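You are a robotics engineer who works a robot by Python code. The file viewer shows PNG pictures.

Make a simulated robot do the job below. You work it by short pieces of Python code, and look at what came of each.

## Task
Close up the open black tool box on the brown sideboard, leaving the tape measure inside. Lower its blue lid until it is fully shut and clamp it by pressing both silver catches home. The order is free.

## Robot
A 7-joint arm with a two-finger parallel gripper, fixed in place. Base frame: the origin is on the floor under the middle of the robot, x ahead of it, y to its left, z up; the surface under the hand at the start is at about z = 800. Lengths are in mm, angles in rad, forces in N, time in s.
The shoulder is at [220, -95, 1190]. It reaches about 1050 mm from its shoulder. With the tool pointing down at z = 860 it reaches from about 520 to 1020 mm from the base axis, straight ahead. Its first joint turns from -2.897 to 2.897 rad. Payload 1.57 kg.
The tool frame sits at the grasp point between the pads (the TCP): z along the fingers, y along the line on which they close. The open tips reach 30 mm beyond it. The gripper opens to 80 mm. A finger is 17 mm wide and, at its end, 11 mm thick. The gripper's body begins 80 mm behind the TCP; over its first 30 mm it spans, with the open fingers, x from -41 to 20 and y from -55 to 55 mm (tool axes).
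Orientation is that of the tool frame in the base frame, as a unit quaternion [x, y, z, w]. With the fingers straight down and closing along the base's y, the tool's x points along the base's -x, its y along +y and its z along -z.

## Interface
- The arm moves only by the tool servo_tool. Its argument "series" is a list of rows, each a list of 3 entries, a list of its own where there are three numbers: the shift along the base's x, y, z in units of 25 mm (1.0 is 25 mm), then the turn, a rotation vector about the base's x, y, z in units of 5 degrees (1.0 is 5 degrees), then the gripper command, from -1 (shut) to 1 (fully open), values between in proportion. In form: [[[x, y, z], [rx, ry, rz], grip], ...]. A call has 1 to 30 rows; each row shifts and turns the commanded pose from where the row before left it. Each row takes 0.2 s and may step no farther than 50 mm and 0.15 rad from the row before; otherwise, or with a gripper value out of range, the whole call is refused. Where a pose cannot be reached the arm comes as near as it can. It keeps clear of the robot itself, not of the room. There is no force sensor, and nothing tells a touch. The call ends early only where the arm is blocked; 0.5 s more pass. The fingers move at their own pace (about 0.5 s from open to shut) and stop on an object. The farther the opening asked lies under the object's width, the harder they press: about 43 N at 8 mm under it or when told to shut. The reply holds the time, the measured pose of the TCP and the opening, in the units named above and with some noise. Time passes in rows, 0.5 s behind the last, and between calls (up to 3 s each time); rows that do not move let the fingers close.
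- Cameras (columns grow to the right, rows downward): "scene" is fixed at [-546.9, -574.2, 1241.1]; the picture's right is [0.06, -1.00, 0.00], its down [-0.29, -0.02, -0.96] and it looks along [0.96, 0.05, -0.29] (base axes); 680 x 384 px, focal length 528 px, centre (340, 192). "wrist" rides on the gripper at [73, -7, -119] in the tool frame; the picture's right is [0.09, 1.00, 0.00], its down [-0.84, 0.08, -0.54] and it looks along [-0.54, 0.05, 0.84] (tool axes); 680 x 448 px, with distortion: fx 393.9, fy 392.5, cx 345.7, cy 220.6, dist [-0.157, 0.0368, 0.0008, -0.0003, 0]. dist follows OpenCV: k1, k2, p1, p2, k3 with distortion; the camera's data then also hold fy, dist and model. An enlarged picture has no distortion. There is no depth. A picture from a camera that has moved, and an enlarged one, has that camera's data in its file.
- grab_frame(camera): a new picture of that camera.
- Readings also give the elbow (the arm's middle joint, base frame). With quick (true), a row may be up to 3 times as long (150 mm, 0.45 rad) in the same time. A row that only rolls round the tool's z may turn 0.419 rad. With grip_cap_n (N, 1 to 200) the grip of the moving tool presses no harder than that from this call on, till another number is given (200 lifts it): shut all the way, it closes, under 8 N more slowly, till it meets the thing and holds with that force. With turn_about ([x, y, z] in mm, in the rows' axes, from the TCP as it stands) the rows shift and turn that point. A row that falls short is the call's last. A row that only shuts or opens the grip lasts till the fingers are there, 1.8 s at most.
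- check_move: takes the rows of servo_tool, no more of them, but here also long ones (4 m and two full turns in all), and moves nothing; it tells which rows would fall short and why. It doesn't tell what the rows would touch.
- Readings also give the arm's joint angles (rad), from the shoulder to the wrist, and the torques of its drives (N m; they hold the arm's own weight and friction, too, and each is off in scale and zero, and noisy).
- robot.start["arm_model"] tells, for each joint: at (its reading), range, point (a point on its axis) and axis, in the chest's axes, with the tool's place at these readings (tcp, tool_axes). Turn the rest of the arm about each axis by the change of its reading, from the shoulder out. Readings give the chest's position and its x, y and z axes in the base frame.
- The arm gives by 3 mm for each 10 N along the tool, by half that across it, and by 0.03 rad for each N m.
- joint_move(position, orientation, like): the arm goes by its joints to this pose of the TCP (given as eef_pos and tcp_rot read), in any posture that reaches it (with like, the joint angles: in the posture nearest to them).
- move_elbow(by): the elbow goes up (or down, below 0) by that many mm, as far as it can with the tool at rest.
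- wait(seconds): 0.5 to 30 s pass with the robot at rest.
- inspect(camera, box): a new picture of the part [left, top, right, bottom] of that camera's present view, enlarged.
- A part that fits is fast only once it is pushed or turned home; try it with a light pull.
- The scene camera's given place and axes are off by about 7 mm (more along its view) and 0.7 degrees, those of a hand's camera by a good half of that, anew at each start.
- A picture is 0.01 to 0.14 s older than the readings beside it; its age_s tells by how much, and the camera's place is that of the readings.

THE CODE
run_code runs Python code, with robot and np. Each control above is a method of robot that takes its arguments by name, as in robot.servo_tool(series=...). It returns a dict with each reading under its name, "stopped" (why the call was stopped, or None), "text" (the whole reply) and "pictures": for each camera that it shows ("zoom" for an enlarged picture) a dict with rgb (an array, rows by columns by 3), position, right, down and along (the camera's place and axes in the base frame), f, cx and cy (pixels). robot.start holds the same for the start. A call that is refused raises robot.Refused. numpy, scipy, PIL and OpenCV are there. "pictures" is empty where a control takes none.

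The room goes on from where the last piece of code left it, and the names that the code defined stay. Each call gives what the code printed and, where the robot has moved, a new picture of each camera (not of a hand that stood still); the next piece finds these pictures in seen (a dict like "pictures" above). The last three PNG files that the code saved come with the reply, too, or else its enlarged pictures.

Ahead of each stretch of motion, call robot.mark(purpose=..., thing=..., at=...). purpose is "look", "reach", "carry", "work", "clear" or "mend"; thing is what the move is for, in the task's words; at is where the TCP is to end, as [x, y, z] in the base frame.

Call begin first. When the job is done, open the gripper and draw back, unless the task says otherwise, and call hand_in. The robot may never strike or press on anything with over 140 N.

Request:
begin()

```text
The code runs in /workdir/runs/start0.
time: 0.0
eef_pos: [236.9, -502.7, 1172.1]
tcp_rot: [0.0, 1.0, 0.001, 0.0]
grip_width: 80.1
joint angles: [1.529, 0.105, -0.005, 2.171, -0.269, 1.011, -1.803]
joint torques: [0.89, -13.18, 0.31, -10.81, 0.32, -0.02, -0.02]
elbow: [222.7, -180.4, 1617.2]
chest position: [220.3, -1.6, 1188.3]
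chest axes: [[1.0, -0.0002, -0.0006], [0.0002, 1.0, 0.0012], [0.0006, -0.0012, 1.0]]
at 0 s; pictures: scene, wrist
```

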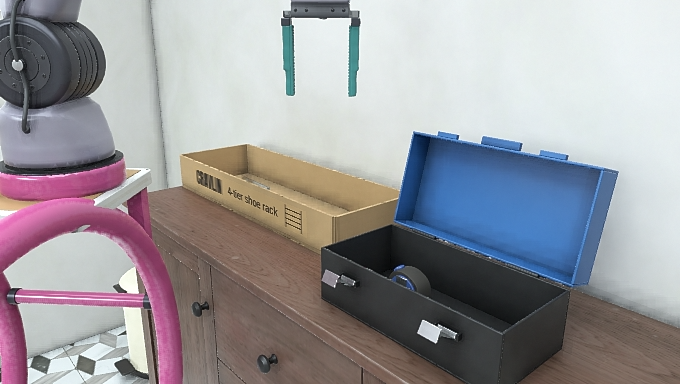

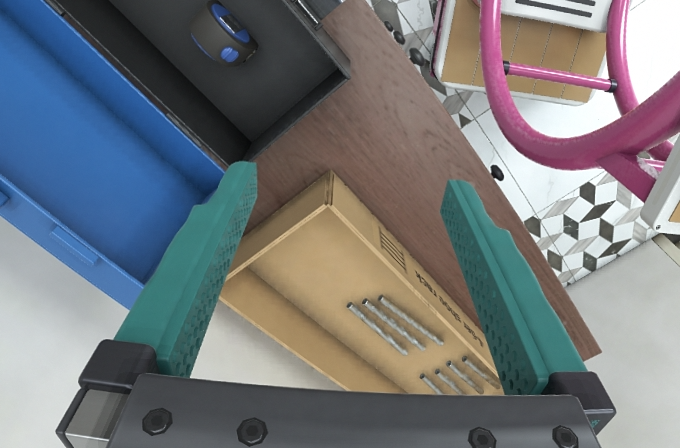

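```python
import pprint
s=robot.start
for k,v in s.items():
    if k!='pictures': print(k, v)
for c,p in s['pictures'].items():
    print(c,{k:v for k,v in p.items() if k!='rgb'})
r=robot.inspect(camera='scene',box=[300,110,640,384])
print(r['text'])
print({k:v for k,v in r['pictures']['zoom'].items() if k!='rgb'})
```

```text
stopped None
text time: 0.0
eef_pos: [236.9, -502.7, 1172.1]
tcp_rot: [0.0, 1.0, 0.001, 0.0]
grip_width: 80.1
joint angles: [1.529, 0.105, -0.005, 2.171, -0.269, 1.011, -1.803]
joint torques: [0.89, -13.18, 0.31, -10.81, 0.32, -0.02, -0.02]
elbow: [222.7, -180.4, 1617.2]
chest position: [220.3, -1.6, 1188.3]
chest axes: [[1.0, -0.0002, -0.0006], [0.0002, 1.0, 0.0012], [0.0006, -0.0012, 1.0]]
time 0.0
eef_pos [236.9, -502.7, 1172.1]
tcp_rot [0.0, 1.0, 0.001, 0.0]
grip_width 80.1
joint angles [1.529, 0.105, -0.005, 2.171, -0.269, 1.011, -1.803]
joint torques [0.89, -13.18, 0.31, -10.81, 0.32, -0.02, -0.02]
elbow [222.7, -180.4, 1617.2]
chest position [220.3, -1.6, 1188.3]
chest axes [[1.0, -0.0002, -0.0006], [0.0002, 1.0, 0.0012], [0.0006, -0.0012, 1.0]]
arm_model {'at': [1.52821, 0.10542, -0.00506, 2.17084, -0.26913, 1.01037, -1.80345], 'range': [[-2.86234, 2.86234], [-1.46608, 2.05949], [-2.56563, 2.56563], [0.03491, 2.56563], [-2.86234, 2.86234], [-2.86234, 2.86234], [-3.00197, 3.00197]], 'point': [[-0.6, -93.7, -149.3], [-0.7, -93.5, 0.7], [-0.2, -107.1, 130.4], [2.5, -179.0, 428.7], [7.0, -299.2, 379.8], [14.5, -498.8, 210.1], [14.5, -498.9, 140.1]], 'axis': [[0.0006, -0.0012, -1.0], [0.9991, 0.0425, 0.0006], [0.0039, -0.104, 0.9946], [0.9993, 0.0375, 0.0], [0.0286, -0.7615, -0.6475], [0.8429, -0.2006, -0.4993], [0.0007, -0.0016, -1.0]], 'slides': [False, False, False, False, False, False, False], 'tcp': [14.6, -499.1, -14.9], 'tool_axes': [[-1.0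, 0.0001, -0.0007], [0.0001, 1.0, -0.0016], [0.0007, -0.0016, -1.0]]}
scene {'position': array([-546.9, -574.2, 1241.1]), 'right': array([ 0.056 , -0.9984,  0.    ]), 'down': array([-0.2873, -0.0161, -0.9577]), 'along': array([ 0.9562,  0.0536, -0.2877]), 'f': 527.5, 'cx': 340.0, 'cy': 192.0, 'age_s': 0.071}
wrist {'position': array([ 163. , -509.5, 1291.5]), 'right': array([-9.130e-02,  9.958e-01,  5.000e-04]), 'down': array([0.8374, 0.0765, 0.5411]), 'along': array([ 0.5389,  0.0497, -0.8409]), 'f': 393.9, 'cx': 345.7, 'cy': 220.6, 'fy': 392.5, 'dist': array([-0.157 ,  0.0368,  0.0008, -0.0003,  0.    ]), 'model': 'radial', 'age_s': 0.045}
1.40 times; it has an f, cx and cy of its own
{'position': array([-546.9, -574.2, 1241.1]), 'right': array([ 0.056 , -0.9984,  0.    ]), 'down': array([-0.2873, -0.0161, -0.9577]), 'along': array([ 0.9562,  0.0536, -0.2877]), 'f': 739.3, 'cx': 203.5, 'cy': 114.9, 'age_s': 0.071}
at 0 s; pictures: 002_zoom.png
```

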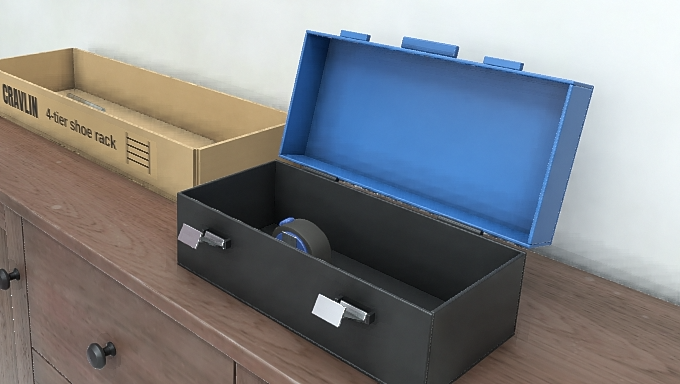

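```python
from PIL import Image
Z={}
def zoom(cam,box,name):
    r=robot.inspect(camera=cam,box=box)
    p=r['pictures']['zoom']; Z[name]=p
    Image.fromarray(p['rgb']).save(name+'.png')
    print(name,p['rgb'].shape,{k:v for k,v in p.items() if k in('f','cx','cy')})
    return p
zoom('scene',[305,250,385,310],'c1')
zoom('scene',[400,300,480,360],'c2')
zoom('scene',[400,115,630,215],'lid')
```

```text
c1 (384, 680, 3) {'f': 3376.1, 'cx': 308.0, 'cy': -371.2}
c2 (384, 680, 3) {'f': 3376.1, 'cx': -300.0, 'cy': -691.2}
lid (384, 680, 3) {'f': 1559.6, 'cx': -177.4, 'cy': 271.8}
at 0 s; pictures: c1.png, c2.png, lid.png
```

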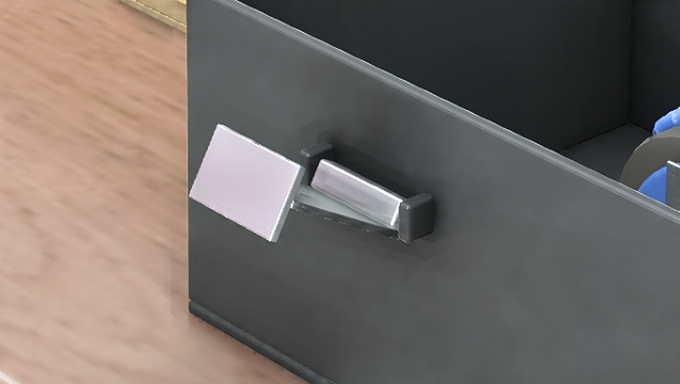

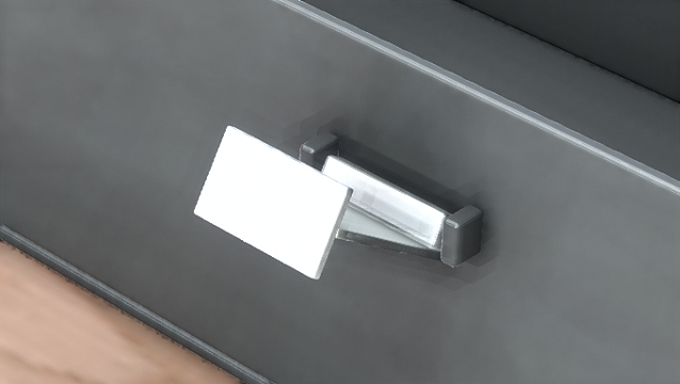

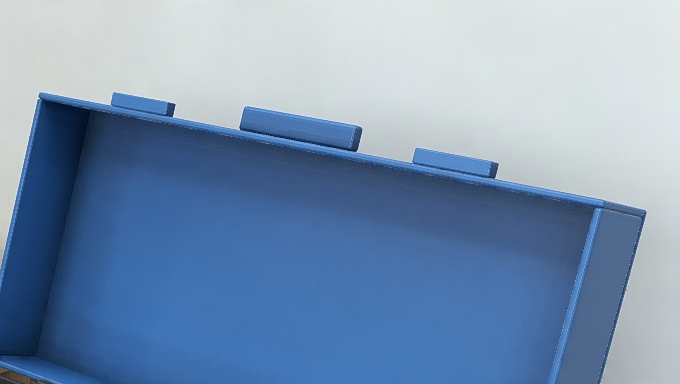

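```python
zoom('wrist',[200,0,400,130],'w1')
zoom('wrist',[0,100,300,330],'w2')
zoom('scene',[480,230,620,384],'s3')
print({k:v for k,v in Z['w1'].items() if k!='rgb'})
print({k:v for k,v in Z['w2'].items() if k!='rgb'})
```

```text
w1 (449, 680, 3) {'f': 1202.5, 'cx': 492.0, 'cy': 729.8}
w2 (449, 680, 3) {'f': 666.5, 'cx': 696.1, 'cy': 236.5}
s3 (384, 680, 3) {'f': 1315.4, 'cx': -167.8, 'cy': -94.8}
{'position': array([ 163. , -509.5, 1291.5]), 'right': array([-9.130e-02,  9.958e-01,  5.000e-04]), 'down': array([0.8374, 0.0765, 0.5411]), 'along': array([ 0.5389,  0.0497, -0.8409]), 'f': 1202.5, 'cx': 492.0, 'cy': 729.8, 'age_s': 0.045}
{'position': array([ 163. , -509.5, 1291.5]), 'right': array([-9.130e-02,  9.958e-01,  5.000e-04]), 'down': array([0.8374, 0.0765, 0.5411]), 'along': array([ 0.5389,  0.0497, -0.8409]), 'f': 666.5, 'cx': 696.1, 'cy': 236.5, 'age_s': 0.045}
at 0 s; pictures: w1.png, w2.png, s3.png
```

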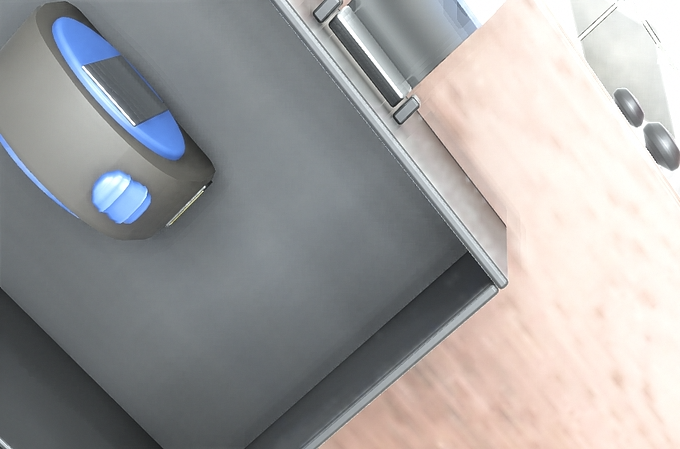

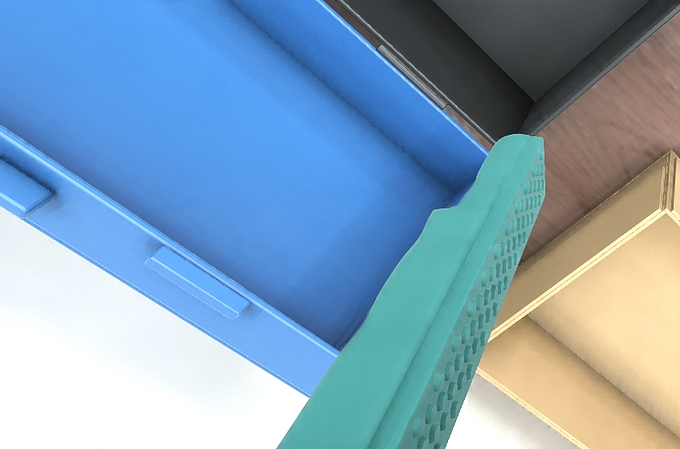

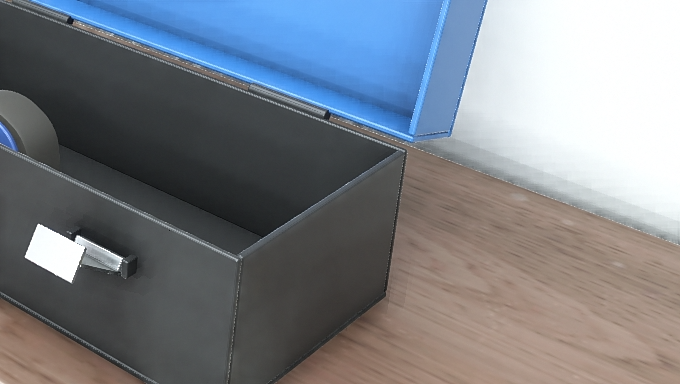

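```python
import cv2
def ray(p,u,v):
    if 'dist' in p and p.get('dist') is not None:
        K=np.array([[p['f'],0,p['cx']],[0,p['fy'],p['cy']],[0,0,1]])
        x,y=cv2.undistortPointsIter(np.array([[[u,v]]],float),K,np.array(p['dist']),None,None,(3,50,1e-9))[0,0]
    else:
        x=(u-p['cx'])/p['f']; y=(v-p['cy'])/p['f']
    d=np.array(p['along'])+x*np.array(p['right'])+y*np.array(p['down'])
    return np.array(p['position'],float), d/np.linalg.norm(d)
def proj(p,X):
    X=np.atleast_2d(X)-np.array(p['position'])
    z=X@p['along']; x=X@p['right']/z; y=X@p['down']/z
    if 'dist' in p and p.get('dist') is not None:
        k1,k2,p1,p2,k3=p['dist']; r2=x*x+y*y; g=1+k1*r2+k2*r2*r2+k3*r2**3
        x,y=x*g+2*p1*x*y+p2*(r2+2*x*x), y*g+p1*(r2+2*y*y)+2*p2*x*y
        return np.c_[p['f']*x+p['cx'],p['fy']*y+p['cy']]
    return np.c_[p['f']*x+p['cx'],p['f']*y+p['cy']]
def tri(*obs):
    A=np.zeros((3,3));b=np.zeros(3);R=[]
    for p,u,v in obs:
        o,d=ray(p,u,v); M=np.eye(3)-np.outer(d,d); A+=M;b+=M@o;R.append((o,M))
    X=np.linalg.solve(A,b)
    return X.round(1),[round(float(np.linalg.norm(M@(X-o))),1) for o,M in R]
def onz(p,u,v,z):
    o,d=ray(p,u,v); return (o+d*(z-o[2])/d[2]).round(1)
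S0=robot.start['pictures']['scene'];W0=robot.start['pictures']['wrist']
zoom('scene',[305,205,425,273],'s4')
zoom('scene',[380,200,460,245],'s5')
zoom('scene',[400,120,470,160],'s6')
```

```text
s4 (384, 680, 3) {'f': 2978.9, 'cx': 198.8, 'cy': -73.4}
s5 (384, 680, 3) {'f': 4483.9, 'cx': -340.0, 'cy': -67.2}
s6 (384, 680, 3) {'f': 5064.2, 'cx': -572.0, 'cy': 691.2}
at 0 s; pictures: s4.png, s5.png, s6.png
```

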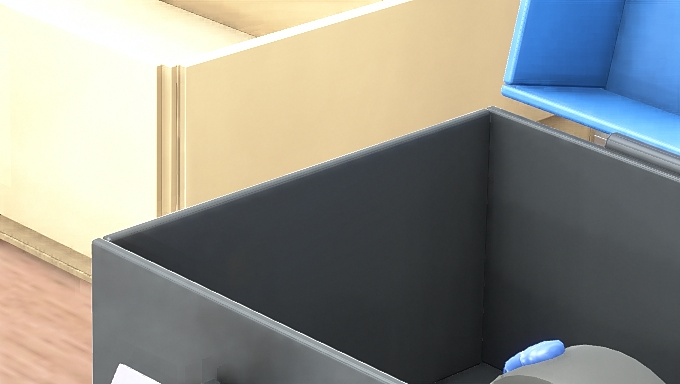

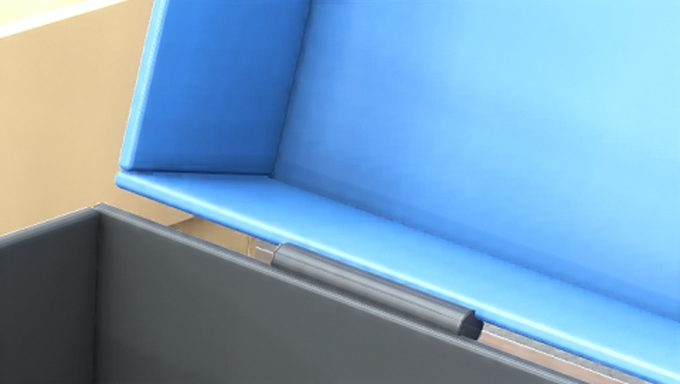

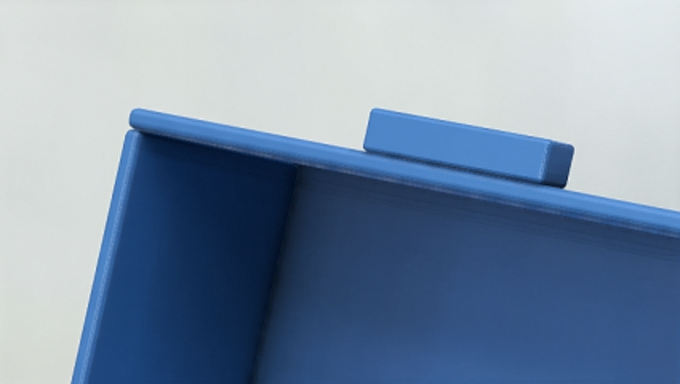

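```python
print('FL top',tri((Z['s4'],93,241),(Z['w1'],508,286)))
print('BL top',tri((Z['s4'],492,106),(Z['w2'],520,150)))
print('hinge left end',tri((Z['s5'],279,252),(Z['w2'],445,104)))
print('hinge right end',tri((Z['s5'],473,323),(Z['w2'],379,48)))
print('ledge L left top',tri((Z['s6'],373,108),(Z['w2'],250,303)))
print('ledge L right top',tri((Z['s6'],551,141),(Z['w2'],161,247)))
print('catch1 boss left',tri((Z['c1'],317,150),(Z['w1'],405,109)))
print('catch1 boss right',tri((Z['c1'],416,200),(Z['w1'],326,8)))
print('FL bottom',tri((Z['c1'],189,310),(Z['w1'],507,226)))
print('cardboard corner',tri((Z['s4'],170,66),(Z['w2'],667,210)))
for z in (890,900,910):
    print(z,'FL',onz(Z['s4'],93,241,z),'BL',onz(Z['s4'],492,106,z),'FR',onz(Z['s3'],240,261,z),'BR',onz(Z['s3'],406,151,z))
```

```text
FL top (array([ 247.6, -497.9,  906.7]), [1.2, 1.2])
BL top (array([ 354.9, -610.7,  909.3]), [7.3, 7.3])
hinge left end (array([ 327.3, -650.1,  910.1]), [3.4, 3.4])
hinge right end (array([ 297.5, -686.3,  906.6]), [3.9, 3.9])
ledge L left top (array([ 354. , -685.9, 1076.4]), [7.9, 7.9])
ledge L right top (array([ 329.3, -714.1, 1075.1]), [7.5, 7.5])
catch1 boss left (array([ 204.5, -533.2,  882.2]), [1.1, 1.1])
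catch1 boss right (array([ 180.3, -557.8,  881.3]), [1.3, 1.3])
FL bottom (array([ 246.5, -497.3,  815.3]), [1.2, 1.2])
cardboard corner (array([ 388.1, -510.1,  911. ]), [2.0, 2.0])
890 FL [ 287.5 -495.3  890. ] BL [ 413.2 -620.6  890. ] FR [  28.4 -741.3  890. ] BR [ 150.5 -863.8  890. ]
900 FL [ 263.7 -497.6  900. ] BL [ 385.8 -619.3  900. ] FR [  12.  -736.6  900. ] BR [ 130.6 -855.6  900. ]
910 FL [ 239.9 -499.8  910. ] BL [ 358.5 -618.   910. ] FR [  -4.4 -731.8  910. ] BR [ 110.8 -847.3  910. ]
at 0 s; pictures: none, as the robot has not moved
```

```python
zoom('scene',[240,0,410,110],'g1')
zoom('scene',[560,155,640,200],'s7')
zoom('scene',[550,265,610,300],'s8')
from scipy.spatial.transform import Rotation as Rot
T=np.array(s['eef_pos']);R0=Rot.from_quat(s['tcp_rot']).as_matrix()
for y in(-51,-40,40,51):
    for x in(-8.5,8.5):
        print(x,y,proj(Z['g1'],T+R0@np.array([x,y,30])).round(1),proj(W0,T+R0@np.array([x,y,30])).round(1))
```

```text
g1 (384, 680, 3) {'f': 1841.5, 'cx': 392.4, 'cy': 670.3}
s7 (384, 680, 3) {'f': 4483.9, 'cx': -1870.0, 'cy': 315.2}
s8 (384, 680, 3) {'f': 5787.6, 'cx': -2293.1, 'cy': -800.9}
-8.5 -51 [[448.2 359.1]] [[226.7 185.5]]
8.5 -51 [[447.1 364.2]] [[224.2 149.2]]
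-8.5 -40 [[422.5 358.8]] [[251.7 187.4]]
8.5 -40 [[420.8 363.9]] [[250.5 151. ]]
-8.5 40 [[236.6 357.1]] [[434.2 202.1]]
8.5 40 [[231.1 362.2]] [[442.5 167.3]]
-8.5 51 [[211.2 356.9]] [[458.2 204.1]]
8.5 51 [[205.1 361.9]] [[467.5 169.8]]
at 0 s; pictures: g1.png, s7.png, s8.png
```

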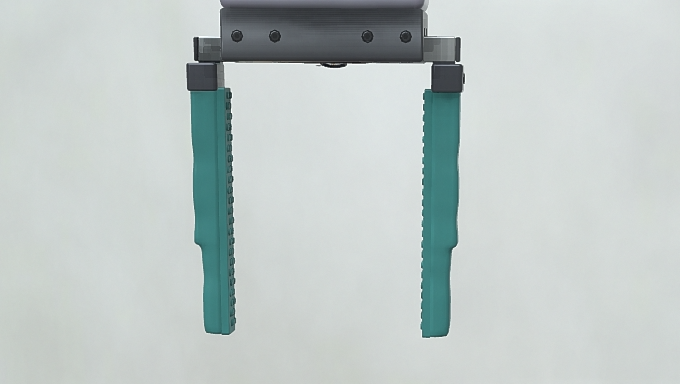

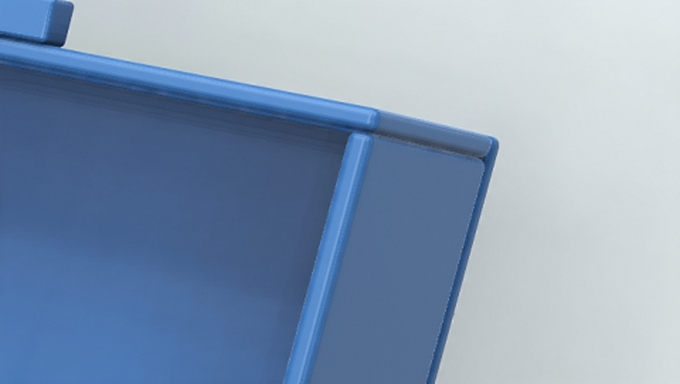

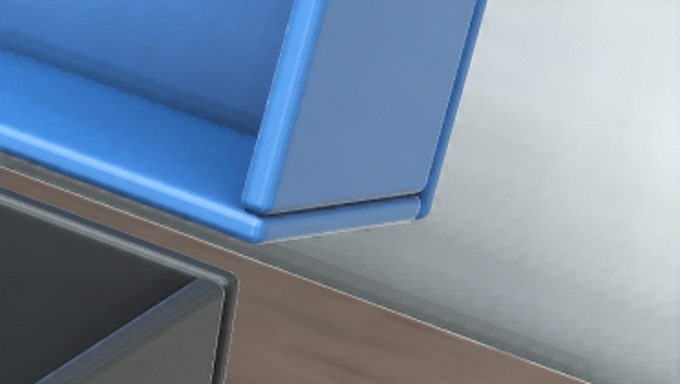

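```python
from scipy.optimize import least_squares
def corr(p,c):
    # c: 3 shift (cam axes, mm), 3 rot (cam axes, rad)
    M=np.c_[p['right'],p['down'],p['along']]
    U,_,Vt=np.linalg.svd(M);M=U@Vt
    M2=M@Rot.from_rotvec(c[3:]).as_matrix()
    q=dict(p);q['position']=np.array(p['position'])+M@c[:3];q['right'],q['down'],q['along']=M2.T
    return q
names=['ox','oy','oz','yaw','L','D','H','th','hb','hz','LH','la0','la1','lz','lo','ca','cb','cz','cw']
x0=dict(ox=247,oy=-498,oz=906,yaw=np.radians(-135),L=340,D=160,H=92,th=np.radians(105),hb=4,hz=0,LH=40,la0=55,la1=90,lz=5,lo=8,ca=70,cb=-5,cz=-22,cw=36)
def frames(m):
    a=np.array([np.cos(m['yaw']),np.sin(m['yaw']),0]);zz=np.array([0,0,1.]);b=np.cross(zz,a)
    O=np.array([m['ox'],m['oy'],m['oz']])
    B=lambda u,v,w:O+a*u+b*v+zz*w
    def Lp(u,v,w,th=None):
        th=m['th'] if th is None else th
        dv=v-(m['D']+m['hb']);dw=w-m['hz']
        return B(u,m['D']+m['hb']+dv*np.cos(th)+dw*np.sin(th),m['hz']-dv*np.sin(th)+dw*np.cos(th))
    return B,Lp,a,b
def linres(p,A,Bb,u,v):
    P=proj(p,np.array([A,Bb]));d=P[1]-P[0];n=np.array([-d[1],d[0]])/np.linalg.norm(d)
    return (np.array([u,v])-P[0])@n
def res(x,verbose=False):
    m=dict(zip(names,x[:len(names)]));cs=x[len(names):len(names)+6];cw=x[len(names)+6:]
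    B,Lp,a,b=frames(m);L,D,H,LH=m['L'],m['D'],m['H'],m['LH']
    out=[]
    def cam(n): return corr(Z[n],cw if n[0]=='w' else cs)
    def pt(n,X,u,v,sig=1.0):
        p=cam(n);dist=np.linalg.norm(X-p['position']);r=(proj(p,X)[0]-[u,v])*dist/p['f']
        if verbose:print(n,u,v,r.round(1))
        out.extend(r/sig)
    def ln(n,A,Bb,u,v,sig=1.0):
        p=cam(n);dist=np.linalg.norm(A-p['position']);r=linres(p,A,Bb,u,v)*dist/p['f']
        if verbose:print('line',n,u,v,round(r,1))
        out.append(r/sig)
    pt('s4',B(0,0,0),92,240);pt('s4',B(0,D,0),492,105);pt('s3',B(L,0,0),239,260);pt('s8',B(L,D,0),240,275)
    pt('c1',B(0,0,-H),189,312);pt('s3',B(L,D,-H),386,298)
    pt('s5',Lp(0,D,0),114,182);pt('s6',Lp(0,0,0),131,108);pt('s7',Lp(L,0,0),377,110);pt('s7',Lp(L,0,LH),499,138)
    pt('s8',Lp(L,D,0),259,243);pt('s8',Lp(L,D,LH),428,218)
    pt('w1',B(0,0,0),509,286);pt('w1',B(0,0,-H),507,226,1.5)
    ln('w1',B(0,0,0),B(100,0,0),284,0);ln('w1',B(0,0,0),B(0,100,0),319,448)
    ln('w2',B(0,0,0),B(0,100,0),535,133);ln('w2',B(0,0,0),B(0,100,0),680,5)
    ln('w2',Lp(0,0,0),Lp(200,0,0),0,130);ln('w2',Lp(0,0,0),Lp(200,0,0),338,357)
    ln('w2',Lp(0,0,LH),Lp(200,0,LH),0,207);ln('w2',Lp(0,0,LH),Lp(200,0,LH),308,397)
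    ln('w2',Lp(0,D,0),Lp(200,D,0),323,0);ln('w2',Lp(0,D,0),Lp(200,D,0),489,153)
    pt('s6',Lp(m['la0'],-m['lo'],m['lz']),372,108);pt('s6',Lp(m['la1'],-m['lo'],m['lz']),551,141)
    pt('w2',Lp(m['la0'],-m['lo'],m['lz']),250,303);pt('w2',Lp(m['la1'],-m['lo'],m['lz']),161,247)
    pt('lid',Lp(L-m['la1'],-m['lo'],m['lz']),415,148);pt('lid',Lp(L-m['la0'],-m['lo'],m['lz']),492,161)
    pt('c1',B(m['ca']-m['cw']/2,m['cb'],m['cz']),317,149);pt('c1',B(m['ca']+m['cw']/2,m['cb'],m['cz']),416,200)
    pt('c2',B(L-m['ca']-m['cw']/2,m['cb'],m['cz']),320,141);pt('c2',B(L-m['ca']+m['cw']/2,m['cb'],m['cz']),464,215)
    pt('w1',B(m['ca']-m['cw']/2,m['cb'],m['cz']),406,110);pt('w1',B(m['ca']+m['cw']/2,m['cb'],m['cz']),327,8)
    pt('g1',T+R0@np.array([0,-45,30]),434,336,1.5);pt('g1',T+R0@np.array([0,45,30]),219,333,1.5)
    out.extend(cs[:3]/[5,5,8]);out.extend(cs[3:]/np.radians(.5));out.extend(cw[:3]/3);out.extend(cw[3:]/np.radians(.4))
    return np.array(out)
x=np.r_[[x0[n] for n in names],np.zeros(12)]
sol=least_squares(res,x,x_scale='jac');res(sol.x,True)
m=dict(zip(names,sol.x));print({k:round(float(np.degrees(v) if k in('yaw','th') else v),1) for k,v in m.items()})
cs=sol.x[len(names):len(names)+6];cw=sol.x[len(names)+6:]
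print(cs[:3].round(1),np.degrees(cs[3:]).round(2),cw[:3].round(1),np.degrees(cw[3:]).round(2))
print(dict(zip(names,np.sqrt(np.diag(np.linalg.inv(sol.jac.T@sol.jac))).round(2))))
```

```text
s4 92 240 [ 0.  -0.3]
s4 492 105 [0.6 0.2]
s3 239 260 [0.1 0. ]
s8 240 275 [0.1 0. ]
c1 189 312 [-0.5  0.4]
s3 386 298 [-0.7 -0.5]
s5 114 182 [0.7 0.3]
s6 131 108 [ 1.1 -1. ]
s7 377 110 [ 0.8 -0.6]
s7 499 138 [ 1.3 -0.3]
s8 259 243 [-0.  -0.2]
s8 428 218 [ 0.6 -0.6]
w1 509 286 [-0.8 -1.4]
w1 507 226 [-1.   0.3]
line w1 284 0 0.1
line w1 319 448 -1.1
line w2 535 133 0.6
line w2 680 5 1.9
line w2 0 130 -0.1
line w2 338 357 -0.9
line w2 0 207 -1.1
line w2 308 397 -0.2
line w2 323 0 -0.0
line w2 489 153 -0.8
s6 372 108 [-1.4  0.5]
s6 551 141 [-1.2  0.6]
w2 250 303 [-1.4  1.9]
w2 161 247 [-0.7  1. ]
lid 415 148 [-1.   0.7]
lid 492 161 [-1.1  1.3]
c1 317 149 [-0.1 -0. ]
c1 416 200 [0.3 0.1]
c2 320 141 [-0.1  0. ]
c2 464 215 [-0.  -0.1]
w1 406 110 [ 0.1 -0. ]
w1 327 8 [0.1 0.1]
g1 434 336 [ 0.3 -0.1]
g1 219 333 [ 0.6 -0.6]
{'ox': 248.1, 'oy': -501.3, 'oz': 897.3, 'yaw': -135.2, 'L': 333.8, 'D': 167.9, 'H': 93.6, 'th': 104.7, 'hb': 3.2, 'hz': 0.2, 'LH': 54.7, 'la0': 54.1, 'la1': 93.0, 'lz': -3.4, 'lo': 6.1, 'ca': 73.7, 'cb': -5.5, 'cz': -23.6, 'cw': 35.5}
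[0.1 1.2 9.9] [-0.58  0.08 -0.62] [-3.5  1.4 -3.6] [ 0.11 -0.18  0.08]
{'ox': np.float64(4.23), 'oy': np.float64(1.41), 'oz': np.float64(3.33), 'yaw': np.float64(0.01), 'L': np.float64(3.63), 'D': np.float64(1.93), 'H': np.float64(1.38), 'th': np.float64(0.01), 'hb': np.float64(0.47), 'hz': np.float64(0.67), 'LH': np.float64(1.54), 'la0': np.float64(0.88), 'la1': np.float64(1.21), 'lz': np.float64(1.15), 'lo': np.float64(0.55), 'ca': np.float64(0.95), 'cb': np.float64(0.68), 'cz': np.float64(0.91), 'cw': np.float64(0.88)}
at 0 s; pictures: none, as the robot has not moved
```

```python
B,Lp,av,bv=frames(m);O=B(0,0,0);zv=np.array([0,0,1.])
def C(n): return corr(Z[n],cw if n[0]=='w' else cs)
Sc=corr(S0,cs);Wc=corr(W0,cw)
def tobox(X): X=np.array(X)-O;return np.array([X@av,X@bv,X[2]]).round(1)
def ona(p,u,v,a):
    o,d=ray(p,u,v);t=(a-(o-O)@av)/(d@av);return tobox(o+t*d)
for w in(28,30,32):
  print('w',w)
  for n,ca,pts in(('c1',m['ca'],[(218,124,-1),(301,166,1),(273,242,1),(189,197,-1),(306,168,1),(297,205,1),(399,236,1),(402,202,1),(322,160,-1)]),('c2',m['L']-m['ca'],[(228,125,-1),(347,188,1),(316,279,1),(194,212,-1),(353,190,1),(338,236,1),(440,257,1),(445,214,1),(329,155,-1)])):
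    print(n,[tuple(ona(C(n),u,v,ca+sg*w/2)[1:].tolist()) for u,v,sg in pts])
print('table back edge',[tobox(onz(Sc,u,v,m['oz']-m['H'])) for u,v in[(680,327),(600,298)]])
print('table front edge',[tobox(onz(Sc,u,v,m['oz']-m['H'])) for u,v in[(400,380),(160,226)]],[tobox(onz(Wc,u,v,m['oz']-m['H'])) for u,v in[(367,2),(601,352)]])
print('bar ends',tri((Sc,147,300),(Wc,506,68)),tri((Sc,12,296),(Wc,613,87)))
zoom('scene',[470,125,535,162],'s9')
zoom('wrist',[0,170,130,290],'w3')
zoom('wrist',[270,0,350,50],'w4')
```

```text
w 28
c1 [(-39.9, -4.9), (-38.8, -5.5), (-47.0, -21.9), (-48.7, -20.9), (-37.2, -6.5), (-39.9, -15.0), (-7.6, -33.7), (-6.8, -25.1), (-7.1, -24.7)]
c2 [(-40.2, -4.7), (-39.0, -5.9), (-46.5, -22.4), (-49.0, -20.4), (-37.1, -7.1), (-40.7, -15.6), (-6.7, -34.4), (-6.3, -24.9), (-7.1, -24.5)]
w 30
c1 [(-39.1, -5.6), (-39.7, -4.9), (-47.9, -21.2), (-47.8, -21.6), (-38.1, -5.9), (-40.7, -14.3), (-8.5, -33.0), (-7.8, -24.4), (-6.2, -25.3)]
c2 [(-39.0, -5.7), (-40.4, -4.9), (-47.9, -21.3), (-47.7, -21.4), (-38.5, -6.1), (-42.1, -14.5), (-8.2, -33.3), (-7.8, -23.8), (-5.7, -25.5)]
w 32
c1 [(-38.2, -6.2), (-40.5, -4.2), (-48.8, -20.5), (-47.0, -22.2), (-39.0, -5.2), (-41.6, -13.6), (-9.5, -32.3), (-8.7, -23.7), (-5.3, -26.0)]
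c2 [(-37.7, -6.6), (-41.8, -3.8), (-49.3, -20.2), (-46.5, -22.4), (-39.9, -5.0), (-43.4, -13.4), (-9.7, -32.2), (-9.3, -22.8), (-4.4, -26.5)]
table back edge [array([424.6, 363.9, -93.6]), array([304. , 362.6, -93.6])]
table front edge [array([230.2, -58. , -93.6]), array([-495.9,  -63.5,  -93.6])] [array([ 39.2, -57.8, -93.6]), array([-771. ,  -53.7,  -93.6])]
bar ends (array([ 228.2, -256.8,  791.1]), [43.9, 43.9]) (array([224.2, -52.7, 776. ]), [68.9, 68.9])
s9 (384, 680, 3) {'f': 5474.8, 'cx': -1346.5, 'cy': 695.4}
w3 (449, 680, 3) {'f': 1290.2, 'cx': 1347.4, 'cy': 190.3}
w4 (449, 680, 3) {'f': 3038.3, 'cx': 631.8, 'cy': 1812.6}
at 0 s; pictures: s9.png, w3.png, w4.png
```

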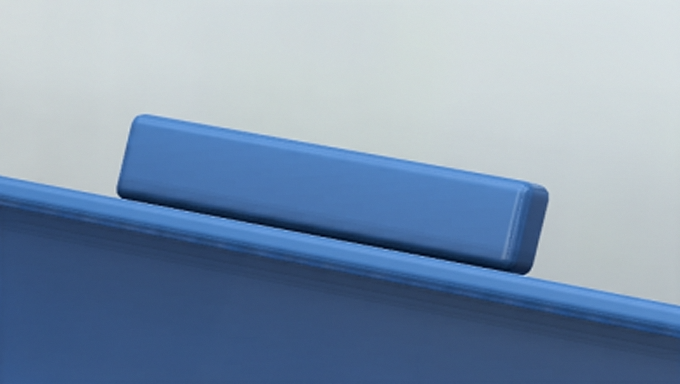

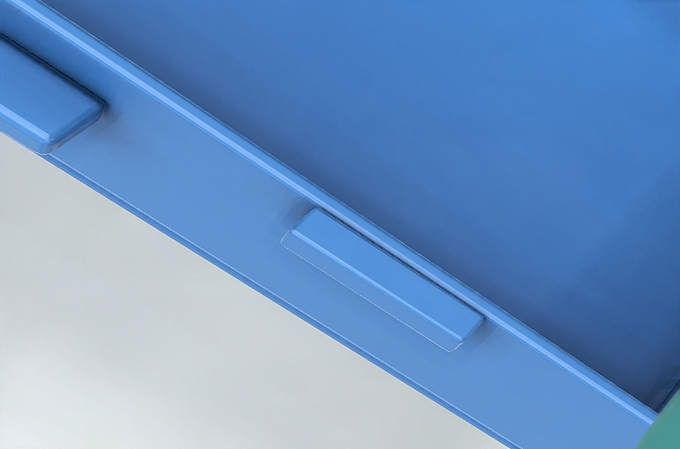

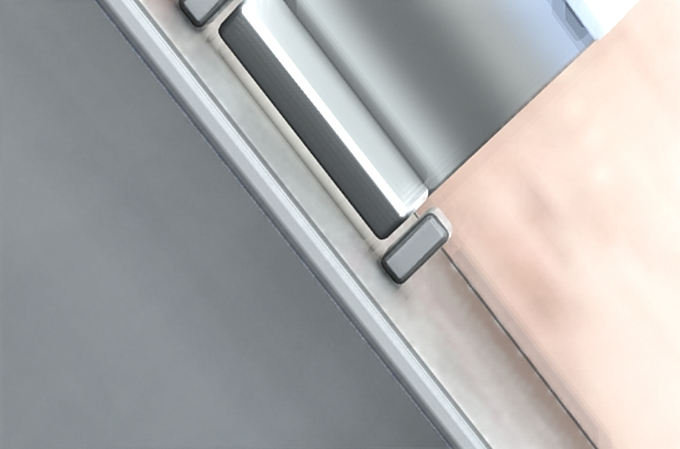

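```python
names=['ox','oy','oz','yaw','L','D','H','th','hb','hz','LH','la0','la1','lz','lo','ca','cb','cz','cw','lt','tw','to','tz','tt']
m.update(lt=5,tw=60,to=16,tz=12,tt=6)
def res(x,verbose=False):
    m=dict(zip(names,x[:len(names)]));cs=x[len(names):len(names)+6];cw=x[len(names)+6:]
    B,Lp,a,b=frames(m);L,D,H,LH=m['L'],m['D'],m['H'],m['LH']
    out=[]
    def cam(n): return corr(Z[n],cw if n[0]=='w' else cs)
    def pt(n,X,u,v,sig=1.0):
        p=cam(n);dist=np.linalg.norm(X-p['position']);r=(proj(p,X)[0]-[u,v])*dist/p['f']
        if verbose:print(n,u,v,r.round(1))
        out.extend(r/sig)
    def ln(n,A,Bb,u,v,sig=1.0):
        p=cam(n);dist=np.linalg.norm(A-p['position']);r=linres(p,A,Bb,u,v)*dist/p['f']
        if verbose:print('line',n,u,v,round(r,1))
        out.append(r/sig)
    pt('s4',B(0,0,0),92,240);pt('s4',B(0,D,0),492,105);pt('s3',B(L,0,0),239,260);pt('s8',B(L,D,0),240,275)
    pt('c1',B(0,0,-H),189,312);pt('s3',B(L,D,-H),386,298)
    pt('s5',Lp(0,D,0),114,182);pt('s6',Lp(0,0,0),131,108);pt('s7',Lp(L,0,0),377,110);pt('s7',Lp(L,0,LH),499,138)
    pt('s8',Lp(L,D,0),259,243);pt('s8',Lp(L,D,LH),428,218)
    pt('w1',B(0,0,0),509,286);pt('w1',B(0,0,-H),507,226,1.5)
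    ln('w4',B(0,0,0),B(100,0,0),118,0);ln('w4',B(0,0,0),B(100,0,0),492,448);ln('w1',B(0,0,0),B(0,100,0),319,448)
    ln('w2',B(0,0,0),B(0,100,0),535,133,2);ln('w2',B(0,0,0),B(0,100,0),680,5,2)
    ln('w3',Lp(0,0,0),Lp(200,0,0),0,4);ln('w3',Lp(0,0,0),Lp(200,0,0),650,417)
    ln('w3',Lp(0,0,LH),Lp(200,0,LH),50,162);ln('w3',Lp(0,0,LH),Lp(200,0,LH),504,448)
    ln('w2',Lp(0,D,0),Lp(200,D,0),323,0);ln('w2',Lp(0,D,0),Lp(200,D,0),489,153)
    la0,la1,lo,lz,lt=[m[k] for k in('la0','la1','lo','lz','lt')]
    pt('s6',Lp(la0,-lo,lz),372,108);pt('s6',Lp(la1,-lo,lz),553,141);pt('s6',Lp(la1,-lo,lz+lt),575,146)
    pt('s6',Lp(la0,0,lz),363,151)
    pt('w3',Lp(la0,0,lz),486,317);pt('w3',Lp(la1,0,lz),315,206);pt('w3',Lp(la0,-lo,lz),464,341);pt('w3',Lp(la1,-lo,lz),291,231);pt('w3',Lp(la0,-lo,lz+lt),452,353);pt('w3',Lp(la1,-lo,lz+lt),279,244)
    pt('lid',Lp(L-la1,-lo,lz),415,148);pt('lid',Lp(L-la0,-lo,lz),492,161)
    tw,to,tz,tt=[m[k] for k in('tw','to','tz','tt')]
    pt('s9',Lp(L/2-tw/2,-to,tz),134,112);pt('s9',Lp(L/2+tw/2,-to,tz),529,181);pt('s9',Lp(L/2+tw/2,-to,tz+tt),551,188);pt('s9',Lp(L/2-tw/2,0,tz),114,198,2)
    pt('w3',Lp(L/2-tw/2,0,tz),109,103);pt('w3',Lp(L/2-tw/2,-to,tz),53,141);pt('w3',Lp(L/2-tw/2,-to,tz+tt),43,156)
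    pt('c1',B(m['ca']-m['cw']/2,m['cb'],m['cz']),317,149);pt('c1',B(m['ca']+m['cw']/2,m['cb'],m['cz']),416,200)
    pt('c2',B(L-m['ca']-m['cw']/2,m['cb'],m['cz']),320,141);pt('c2',B(L-m['ca']+m['cw']/2,m['cb'],m['cz']),464,215)
    pt('w4',B(m['ca']-m['cw']/2,m['cb'],m['cz']),415,248);pt('w1',B(m['ca']+m['cw']/2,m['cb'],m['cz']),327,8)
    pt('g1',T+R0@np.array([0,-45,30]),434,336,1.5);pt('g1',T+R0@np.array([0,45,30]),219,333,1.5)
    out.extend(cs[:3]/[5,5,8]);out.extend(cs[3:]/np.radians(.5));out.extend(cw[:3]/3);out.extend(cw[3:]/np.radians(.4))
    return np.array(out)
x=np.r_[[m[n] for n in names],cs,cw]
sol=least_squares(res,x,x_scale='jac');res(sol.x,True)
m=dict(zip(names,sol.x));print({k:round(float(np.degrees(v) if k in('yaw','th') else v),1) for k,v in m.items()})
cs=sol.x[len(names):len(names)+6];cw=sol.x[len(names)+6:]
print(cs[:3].round(1),np.degrees(cs[3:]).round(2),cw[:3].round(1),np.degrees(cw[3:]).round(2))
print({k:float(v) for k,v in zip(names,np.sqrt(np.diag(np.linalg.inv(sol.jac.T@sol.jac))).round(2))})
B,Lp,av,bv=frames(m);O=B(0,0,0);Sc=corr(S0,cs);Wc=corr(W0,cw)
print('bar ends',tri((Sc,147,300),(Wc,613,87)),tri((Sc,12,296),(Wc,506,68)))
zoom('scene',[0,130,300,384],'s10')
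zoom('wrist',[420,0,680,280],'w5')
```

```text
s4 92 240 [-0.1 -0.3]
s4 492 105 [0.3 0.1]
s3 239 260 [-0.2  0.1]
s8 240 275 [ 0.3 -0. ]
c1 189 312 [-0.2  0.3]
s3 386 298 [-0.  -0.3]
s5 114 182 [-0.1  0.2]
s6 131 108 [ 0.  -0.4]
s7 377 110 [ 0.4 -0.4]
s7 499 138 [ 0.3 -0.2]
s8 259 243 [-0.  -0.3]
s8 428 218 [-0.1 -0.3]
w1 509 286 [-0.4 -0.6]
w1 507 226 [-0.6  0.3]
line w4 118 0 -1.2
line w4 492 448 0.9
line w1 319 448 -0.5
line w2 535 133 1.0
line w2 680 5 2.7
line w3 0 4 -1.8
line w3 650 417 2.0
line w3 50 162 0.6
line w3 504 448 -0.8
line w2 323 0 0.5
line w2 489 153 -0.5
s6 372 108 [0.  0.1]
s6 553 141 [-0.1  0.1]
s6 575 146 [0.3 0.2]
s6 363 151 [-0.  -0.1]
w3 486 317 [0.1 0.1]
w3 315 206 [ 0.7 -0. ]
w3 464 341 [-0.2  0.4]
w3 291 231 [-0.4 -0.2]
w3 452 353 [-0.2 -0.1]
w3 279 244 [ 0.2 -0.4]
lid 415 148 [ 0.  -0.2]
lid 492 161 [0.  0.4]
s9 134 112 [-0.3  0.3]
s9 529 181 [-0.5  0.5]
s9 551 188 [-0.3  0.3]
s9 114 198 [-0.2 -0. ]
w3 109 103 [ 0.3 -0.3]
w3 53 141 [-0.7  0.6]
w3 43 156 [0.3 0.3]
c1 317 149 [-0.2 -0.1]
c1 416 200 [-0.  -0.1]
c2 320 141 [0.1 0.2]
c2 464 215 [-0.  0.]
w4 415 248 [-0.1 -0.1]
w1 327 8 [-0.2 -0. ]
g1 434 336 [-0.2  0.1]
g1 219 333 [0.8 0. ]
{'ox': 251.2, 'oy': -499.8, 'oz': 894.4, 'yaw': -135.4, 'L': 338.3, 'D': 168.7, 'H': 94.5, 'th': 104.9, 'hb': 3.0, 'hz': 0.5, 'LH': 52.8, 'la0': 54.9, 'la1': 94.5, 'lz': -0.1, 'lo': 7.6, 'ca': 74.4, 'cb': -5.3, 'cz': -23.9, 'cw': 35.7, 'lt': 7.4, 'tw': 68.3, 'to': 13.4, 'tz': 12.0, 'tt': 7.1}
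[1.6 1.5 4.2] [-0.61 -0.05 -0.38] [-2.1 -0.2 -0.1] [-0.2  -0.29  0.17]
{'ox': 4.27, 'oy': 1.42, 'oz': 3.37, 'yaw': 0.01, 'L': 3.68, 'D': 1.92, 'H': 1.39, 'th': 0.01, 'hb': 0.46, 'hz': 0.64, 'LH': 1.46, 'la0': 0.8, 'la1': 1.16, 'lz': 1.0, 'lo': 0.43, 'ca': 0.96, 'cb': 0.65, 'cz': 0.9, 'cw': 0.88, 'lt': 1.21, 'tw': 1.22, 'to': 0.5, 'tz': 1.16, 'tt': 1.6}
bar ends (array([ 238.1, -184.8,  806.1]), [22.3, 22.3]) (array([ 169.5, -189. ,  833.2]), [140.4, 140.4])
s10 (384, 680, 3) {'f': 797.5, 'cx': 514.0, 'cy': 93.7}
w5 (449, 680, 3) {'f': 538.2, 'cx': 117.8, 'cy': 357.2}
at 0 s; pictures: s10.png, w5.png
```

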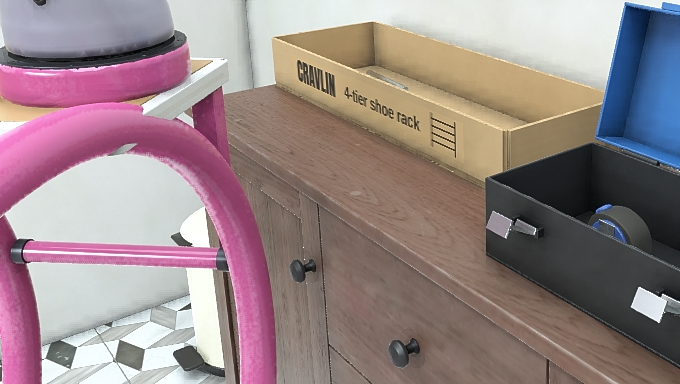

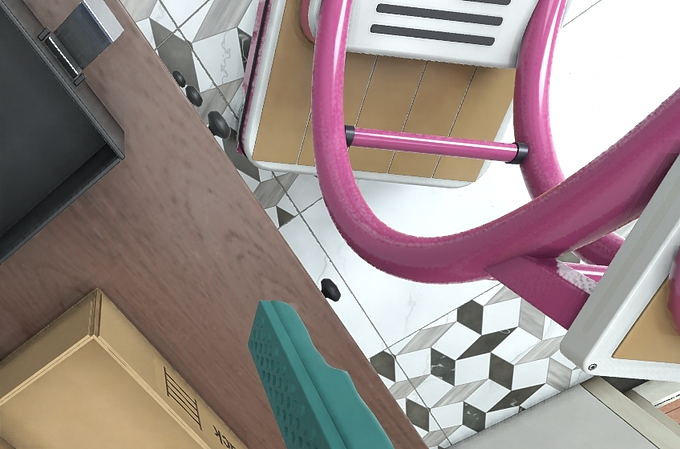

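```python
AM=s['arm_model'];CH=np.array(s['chest position']);CA=np.array(s['chest axes']).T
def fk(q):
    R=np.eye(3);t=np.zeros(3);P=[]
    for i in range(7):
        p=np.array(AM['point'][i]);ax=np.array(AM['axis'][i]);ax=ax/np.linalg.norm(ax)
        P.append(CH+CA@(R@p+t))
        Ri=Rot.from_rotvec(ax*(q[i]-AM['at'][i])).as_matrix()
        t=t+R@(p-Ri@p);R=R@Ri
    return CH+CA@(R@np.array(AM['tcp'])+t), CA@R@np.array(AM['tool_axes']).T, np.array(P)
def ik(q,p,R):
    q=np.array(q,float)
    for it in range(60):
        p0,R0_,_=fk(q);e=np.r_[(p-p0)/300,Rot.from_matrix(R@R0_.T).as_rotvec()]
        if np.linalg.norm(e)<1e-4:break
        J=np.zeros((6,7))
        for i in range(7):
            dq=q.copy();dq[i]+=1e-5;p1,R1,_=fk(dq);J[:,i]=np.r_[(p1-p0)/300,Rot.from_matrix(R1@R0_.T).as_rotvec()]/1e-5
        d=J.T@np.linalg.solve(J@J.T+1e-4*np.eye(6),e);q+=d*min(1,0.2/np.abs(d).max())
    return q
def Rtool(pitch,sg=1):
    # pitch: degrees below the horizontal, pointing along +b
    p=np.radians(pitch);z=bv*np.cos(p)-zv*np.sin(p);x=av*sg;return np.c_[x,np.cross(z,x),z]
def rows_from(p0,R0_,poses):
    rows=[]
    for p,R,g in poses:
        rows.append([((p-p0)/25).tolist(),(np.degrees(Rot.from_matrix(R@R0_.T).as_rotvec())/5).tolist(),float(g)]);p0,R0_=p,R
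    return rows
def lidpose(th,off=-5,sg=1,back=0,dw=0):
    R=Rtool(th+off,sg);tip=Lp(m['L']/2,-2.5,m['tz']+m['tt']/2+dw,np.radians(th));return tip-R[:,2]*(30+back),R
for sg in(1,-1):
    poses=[(*lidpose(104.9,sg=sg,back=50),0)]+[(*lidpose(t,sg=sg),0) for t in np.linspace(104.9,0,8)]
    R=Rtool(0,sg)
    poses+=[(B(a_,b_,z_)-R[:,2]*30,R,0) for a_,b_,z_ in[(169,-70,10),(74,-70,-40),(74,-10,-5),(74,-70,-10),(264,-70,-40),(264,-10,-5)]]
    print(robot.check_move(series=rows_from(T,R0,poses))['text'])
    q=np.array(s['joint angles'])
    for p,R,g in poses:
        q=ik(q,p,R);P=fk(q)[2];print(q.round(2),'wrist',tobox(P[5]),'elbow',tobox(P[3]),P[5].round())
```

```text
would fall short: row 7, 8, 9, 10, 11, 12, 13, 14, 15 (row 7: joint 1, 7 at its end (1 is at the shoulder); short by 45.0 mm and 0.209 rad; another posture of the arm reaches the last pose)
[ 1.46  0.86  0.09  1.03 -0.68  1.67 -2.64] wrist [169.1 283.5 465.5] elbow [-43.6 -29.8 547.8] [ 330. -820. 1360.]
[ 1.48  0.88  0.1   1.13 -0.63  1.53 -2.57] wrist [169.1 274.9 416.2] elbow [-36.4 -29.1 540.7] [ 324. -814. 1311.]
[ 1.68  0.67  0.22  1.51 -0.39  1.06 -2.51] wrist [169.1 164.  428.8] elbow [ -34.1 -112.   609.7] [ 246. -735. 1323.]
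[ 1.97  0.57  0.41  1.79 -0.09  0.68 -2.66] wrist [169.1  53.5 412.2] elbow [ -23.4 -193.2  640.8] [ 168. -657. 1307.]
[ 2.41  0.63  0.77  2.01  0.21  0.37 -2.97] wrist [169.1 -48.9 367.6] elbow [  20.5 -295.6  627. ] [  96. -584. 1262.]
[ 2.8   0.94  1.08  2.15  0.27  0.14 -3.21] wrist [ 169.1 -136.4  298.1] elbow [  82.6 -431.9  533.4] [  35. -522. 1193.]
[ 3.03  1.34  1.18  2.18  0.14  0.1  -3.4 ] wrist [ 169.2 -202.8  208.3] elbow [  97.5 -543.6  378.4] [ -12. -474. 1103.]
[ 3.18  1.72  1.17  2.11 -0.04  0.25 -3.61] wrist [ 169.2 -243.8  104.4] elbow [  56.9 -597.9  215.1] [ -40. -445.  999.]
[ 3.29  2.05  1.15  1.95 -0.19  0.54 -3.85] wrist [ 169.2 -256.5   -6.6] elbow [  -6.  -591.3   79.7] [ -49. -436.  888.]
[ 3.4   1.92  1.09  1.99 -0.21  0.61 -3.83] wrist [ 169.  -325.    10.1] elbow [ -26.1 -638.2  128.7] [ -97. -387.  905.]
[ 3.54  2.    0.89  2.12 -0.28  0.53 -3.93] wrist [  74.  -325.   -39.9] elbow [ -86.1 -653.3   89.6] [ -30. -321.  855.]
[ 3.41  2.03  0.98  2.18 -0.22  0.33 -3.83] wrist [  74.  -265.    -4.9] elbow [ -43.7 -623.7   82.8] [  12. -363.  890.]
[ 3.54  1.96  0.93  2.18 -0.26  0.49 -3.88] wrist [  74.  -325.    -9.9] elbow [ -81.5 -660.4  106.3] [ -30. -321.  885.]
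[ 3.24  1.98  1.17  1.63 -0.26  0.84 -3.89] wrist [ 264.  -325.   -39.9] elbow [  18.9 -586.9  106.8] [-165. -454.  855.]
[ 3.15  1.97  1.23  1.69 -0.21  0.69 -3.81] wrist [ 264.  -265.    -4.9] elbow [  45.7 -562.3  114.2] [-123. -497.  890.]
every row is in reach
[ 1.23  0.89 -0.41  1.03 -0.3   1.68  0.29] wrist [169.1 283.5 465.5] elbow [-95.3  10.  539.7] [ 330. -820. 1360.]
[ 1.22  0.91 -0.4   1.13 -0.24  1.53  0.34] wrist [169.1 274.8 416.2] elbow [-94.1  15.1 532.2] [ 324. -814. 1311.]
[ 1.32  0.68 -0.33  1.51  0.04  1.1   0.31] wrist [169.1 163.9 428.8] elbow [-98.1 -53.2 606.8] [ 246. -735. 1323.]
[ 1.55  0.54 -0.15  1.8   0.38  0.77  0.06] wrist [169.2  53.4 412.2] elbow [ -81.1 -126.8  646.9] [ 168. -657. 1307.]
[ 1.95  0.51  0.16  2.01  0.87  0.6  -0.49] wrist [169.2 -49.  367.6] elbow [ -39.1 -205.1  654.8] [  96. -584. 1262.]
[ 2.31  0.62  0.4   2.15  1.3   0.67 -1.18] wrist [ 169.2 -136.4  298. ] elbow [  20.3 -279.3  626.1] [  35. -522. 1192.]
[ 2.51  0.84  0.47  2.18  1.38  0.9  -1.64] wrist [ 169.2 -202.9  208.2] elbow [  83.9 -344.6  558.7] [ -12. -474. 1103.]
[ 2.66  1.12  0.5   2.11  1.23  1.11 -1.88] wrist [ 169.2 -243.8  104.3] elbow [ 132.7 -409.6  452.7] [ -40. -445.  999.]
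[ 2.74  1.42  0.53  1.95  0.98  1.3  -1.99] wrist [ 169.2 -256.5   -6.7] elbow [ 149.5 -453.   326.7] [ -49. -436.  888.]
[ 2.82  1.33  0.45  1.99  0.89  1.31 -1.94] wrist [ 169. -325.   10.] elbow [ 132.3 -486.   360.6] [ -97. -387.  904.]
[ 2.88  1.48  0.4   2.12  0.92  1.21 -2.17] wrist [  74.  -325.   -40.1] elbow [ 125.  -512.5  295.2] [ -30. -321.  854.]
[ 2.8   1.45  0.51  2.18  1.12  1.14 -2.21] wrist [  74.  -265.    -5.1] elbow [ 140.8 -478.   311.7] [  12. -363.  889.]
[ 2.9   1.42  0.43  2.18  0.95  1.19 -2.15] wrist [  74.1 -325.   -10. ] elbow [ 121.1 -518.1  322.7] [ -30. -321.  884.]
[ 2.74  1.46  0.44  1.63  0.79  1.4  -1.75] wrist [ 264.1 -325.   -40.1] elbow [ 149.4 -456.3  306.1] [-165. -454.  854.]
[ 2.67  1.4   0.49  1.69  0.92  1.32 -1.75] wrist [ 264.1 -265.    -5.1] elbow [ 158.  -423.8  332.2] [-123. -497.  889.]
at 0 s; pictures: scene, wrist
```

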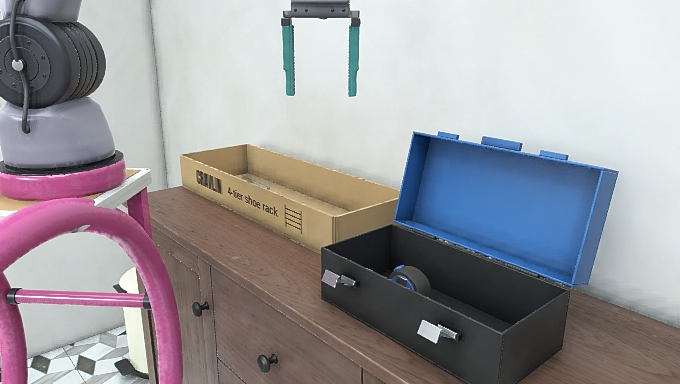

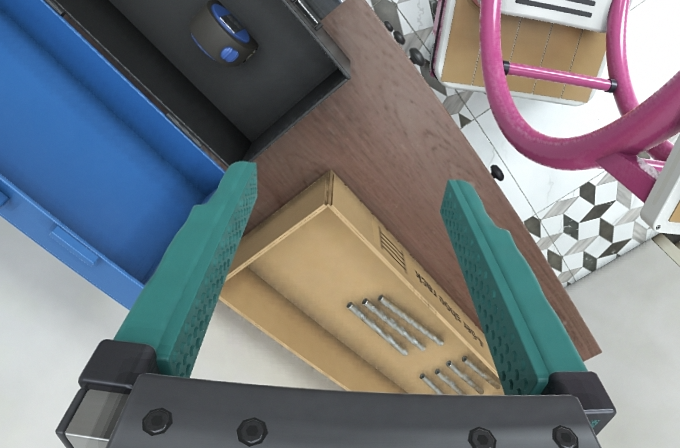

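```python
from scipy.spatial.transform import Slerp
cmd={'p':T.copy(),'R':R0.copy(),'g':1.0}
LOG=[]
def gw(w): return w/40-1
def ease(n):
    t=np.arange(1,n+1)/n; return 0.5*(t*t*(3-2*t))+0.5*(0.5-0.5*np.cos(np.pi*t))
def line(p1,R1,g1,n,start=None):
    p0,Ra,g0=start if start else (cmd['p'],cmd['R'],cmd['g'])
    rv=Rot.from_matrix(R1@Ra.T).as_rotvec()
    return [(p0+(p1-p0)*t,Rot.from_rotvec(rv*t).as_matrix()@Ra,g0+(g1-g0)*t) for t in ease(n)]
def go(poses,**kw):
    rows=rows_from(cmd['p'],cmd['R'],poses)
    r=robot.servo_tool(series=rows,**kw)
    cmd['p'],cmd['R'],cmd['g']=poses[-1]
    LOG.append(r)
    Rm=Rot.from_quat(r['tcp_rot']).as_matrix();pm=np.array(r['eef_pos'])
    print('stopped',r['stopped'],'t',r['time'],'grip',r['grip_width'])
    print(' tip(box) meas',tobox(pm+30*Rm[:,2]),'cmd',tobox(cmd['p']+30*cmd['R'][:,2]),'rot err deg',np.degrees(Rot.from_matrix(Rm@cmd['R'].T).as_rotvec()).round(2))
    print(' q',r['joint angles'],'tau',r['joint torques'])
    return r
p1,R1=lidpose(104.9,off=-6,sg=-1,back=45)
poses=line(p1,R1,gw(30),26)
rows=rows_from(cmd['p'],cmd['R'],poses)
print(max(np.linalg.norm(r[1])*5 for r in rows),max(np.linalg.norm(r[0])*25 for r in rows))
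print(robot.check_move(series=rows)['text'])
robot.mark(purpose='reach',thing='blue lid',at=p1.round().tolist())
r=go(poses)
```

```text
7.985767830488571 17.573634427616152
every row is in reach
stopped None t 6.5 grip 29.6
 tip(box) meas [169.1 235.2 211.7] cmd [169.2 238.  209.5] rot err deg [0.26 0.05 0.06]
 q [1.213, 0.869, -0.44, 1.086, -0.257, 1.63, 0.284] tau [0.42, -27.83, -3.47, -11.24, 0.23, 0.11, -0.11]
at 7 s; pictures: scene, wrist
```

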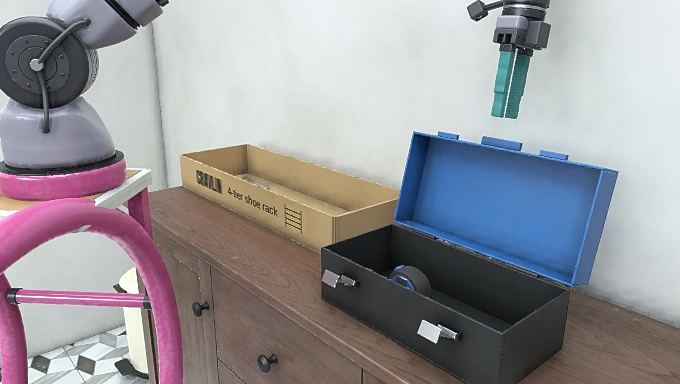

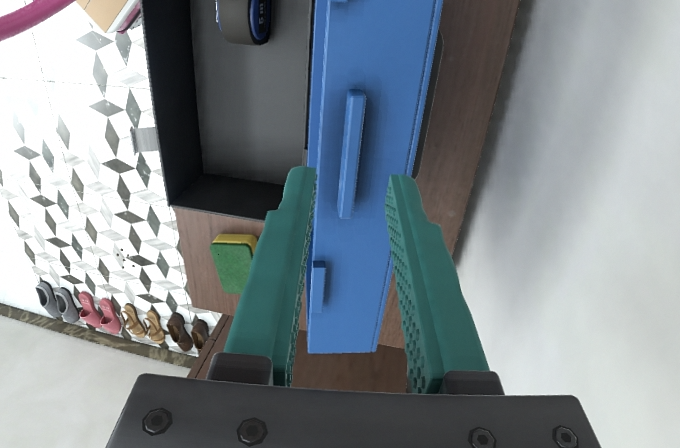

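```python
r=robot.grab_frame(camera='wrist');print(r['text']);print(r.keys())
W1=r['pictures']['wrist'];Z['wB']=W1
print({k:v for k,v in W1.items() if k!='rgb'})
print(LOG[-1]['eef_pos'],cmd['p'])
zoom('wrist',[270,75,450,235],'w6')
zoom('wrist',[140,170,430,370],'w7')
zoom('scene',[440,60,600,165],'g2')
for n in('w6','w7'):print(Z[n]['position'])
```

```text
taken
dict_keys(['stopped', 'text', 'taken', 'pictures'])
{'position': array([ 360. , -747.6, 1252.7]), 'right': array([ 0.7573, -0.6336, -0.1579]), 'down': array([-0.4814, -0.705 ,  0.5208]), 'along': array([-0.4413, -0.3184, -0.839 ]), 'f': 393.9, 'cx': 345.7, 'cy': 220.6, 'fy': 392.5, 'dist': array([-0.157 ,  0.0368,  0.0008, -0.0003,  0.    ]), 'model': 'radial', 'age_s': 0.049}
[299.4, -789.5, 1135.8] [ 301.2546954  -791.35796641 1133.56041401]
w6 (449, 680, 3) {'f': 1066.1, 'cx': 299.2, 'cy': 409.6}
w7 (449, 680, 3) {'f': 827.9, 'cx': 479.8, 'cy': 112.1}
g2 (384, 680, 3) {'f': 1929.2, 'cx': -318.3, 'cy': 482.7}
[ 360.  -747.6 1252.7]
[ 360.  -747.6 1252.7]
at 7 s; pictures: w6.png, w7.png, g2.png
```

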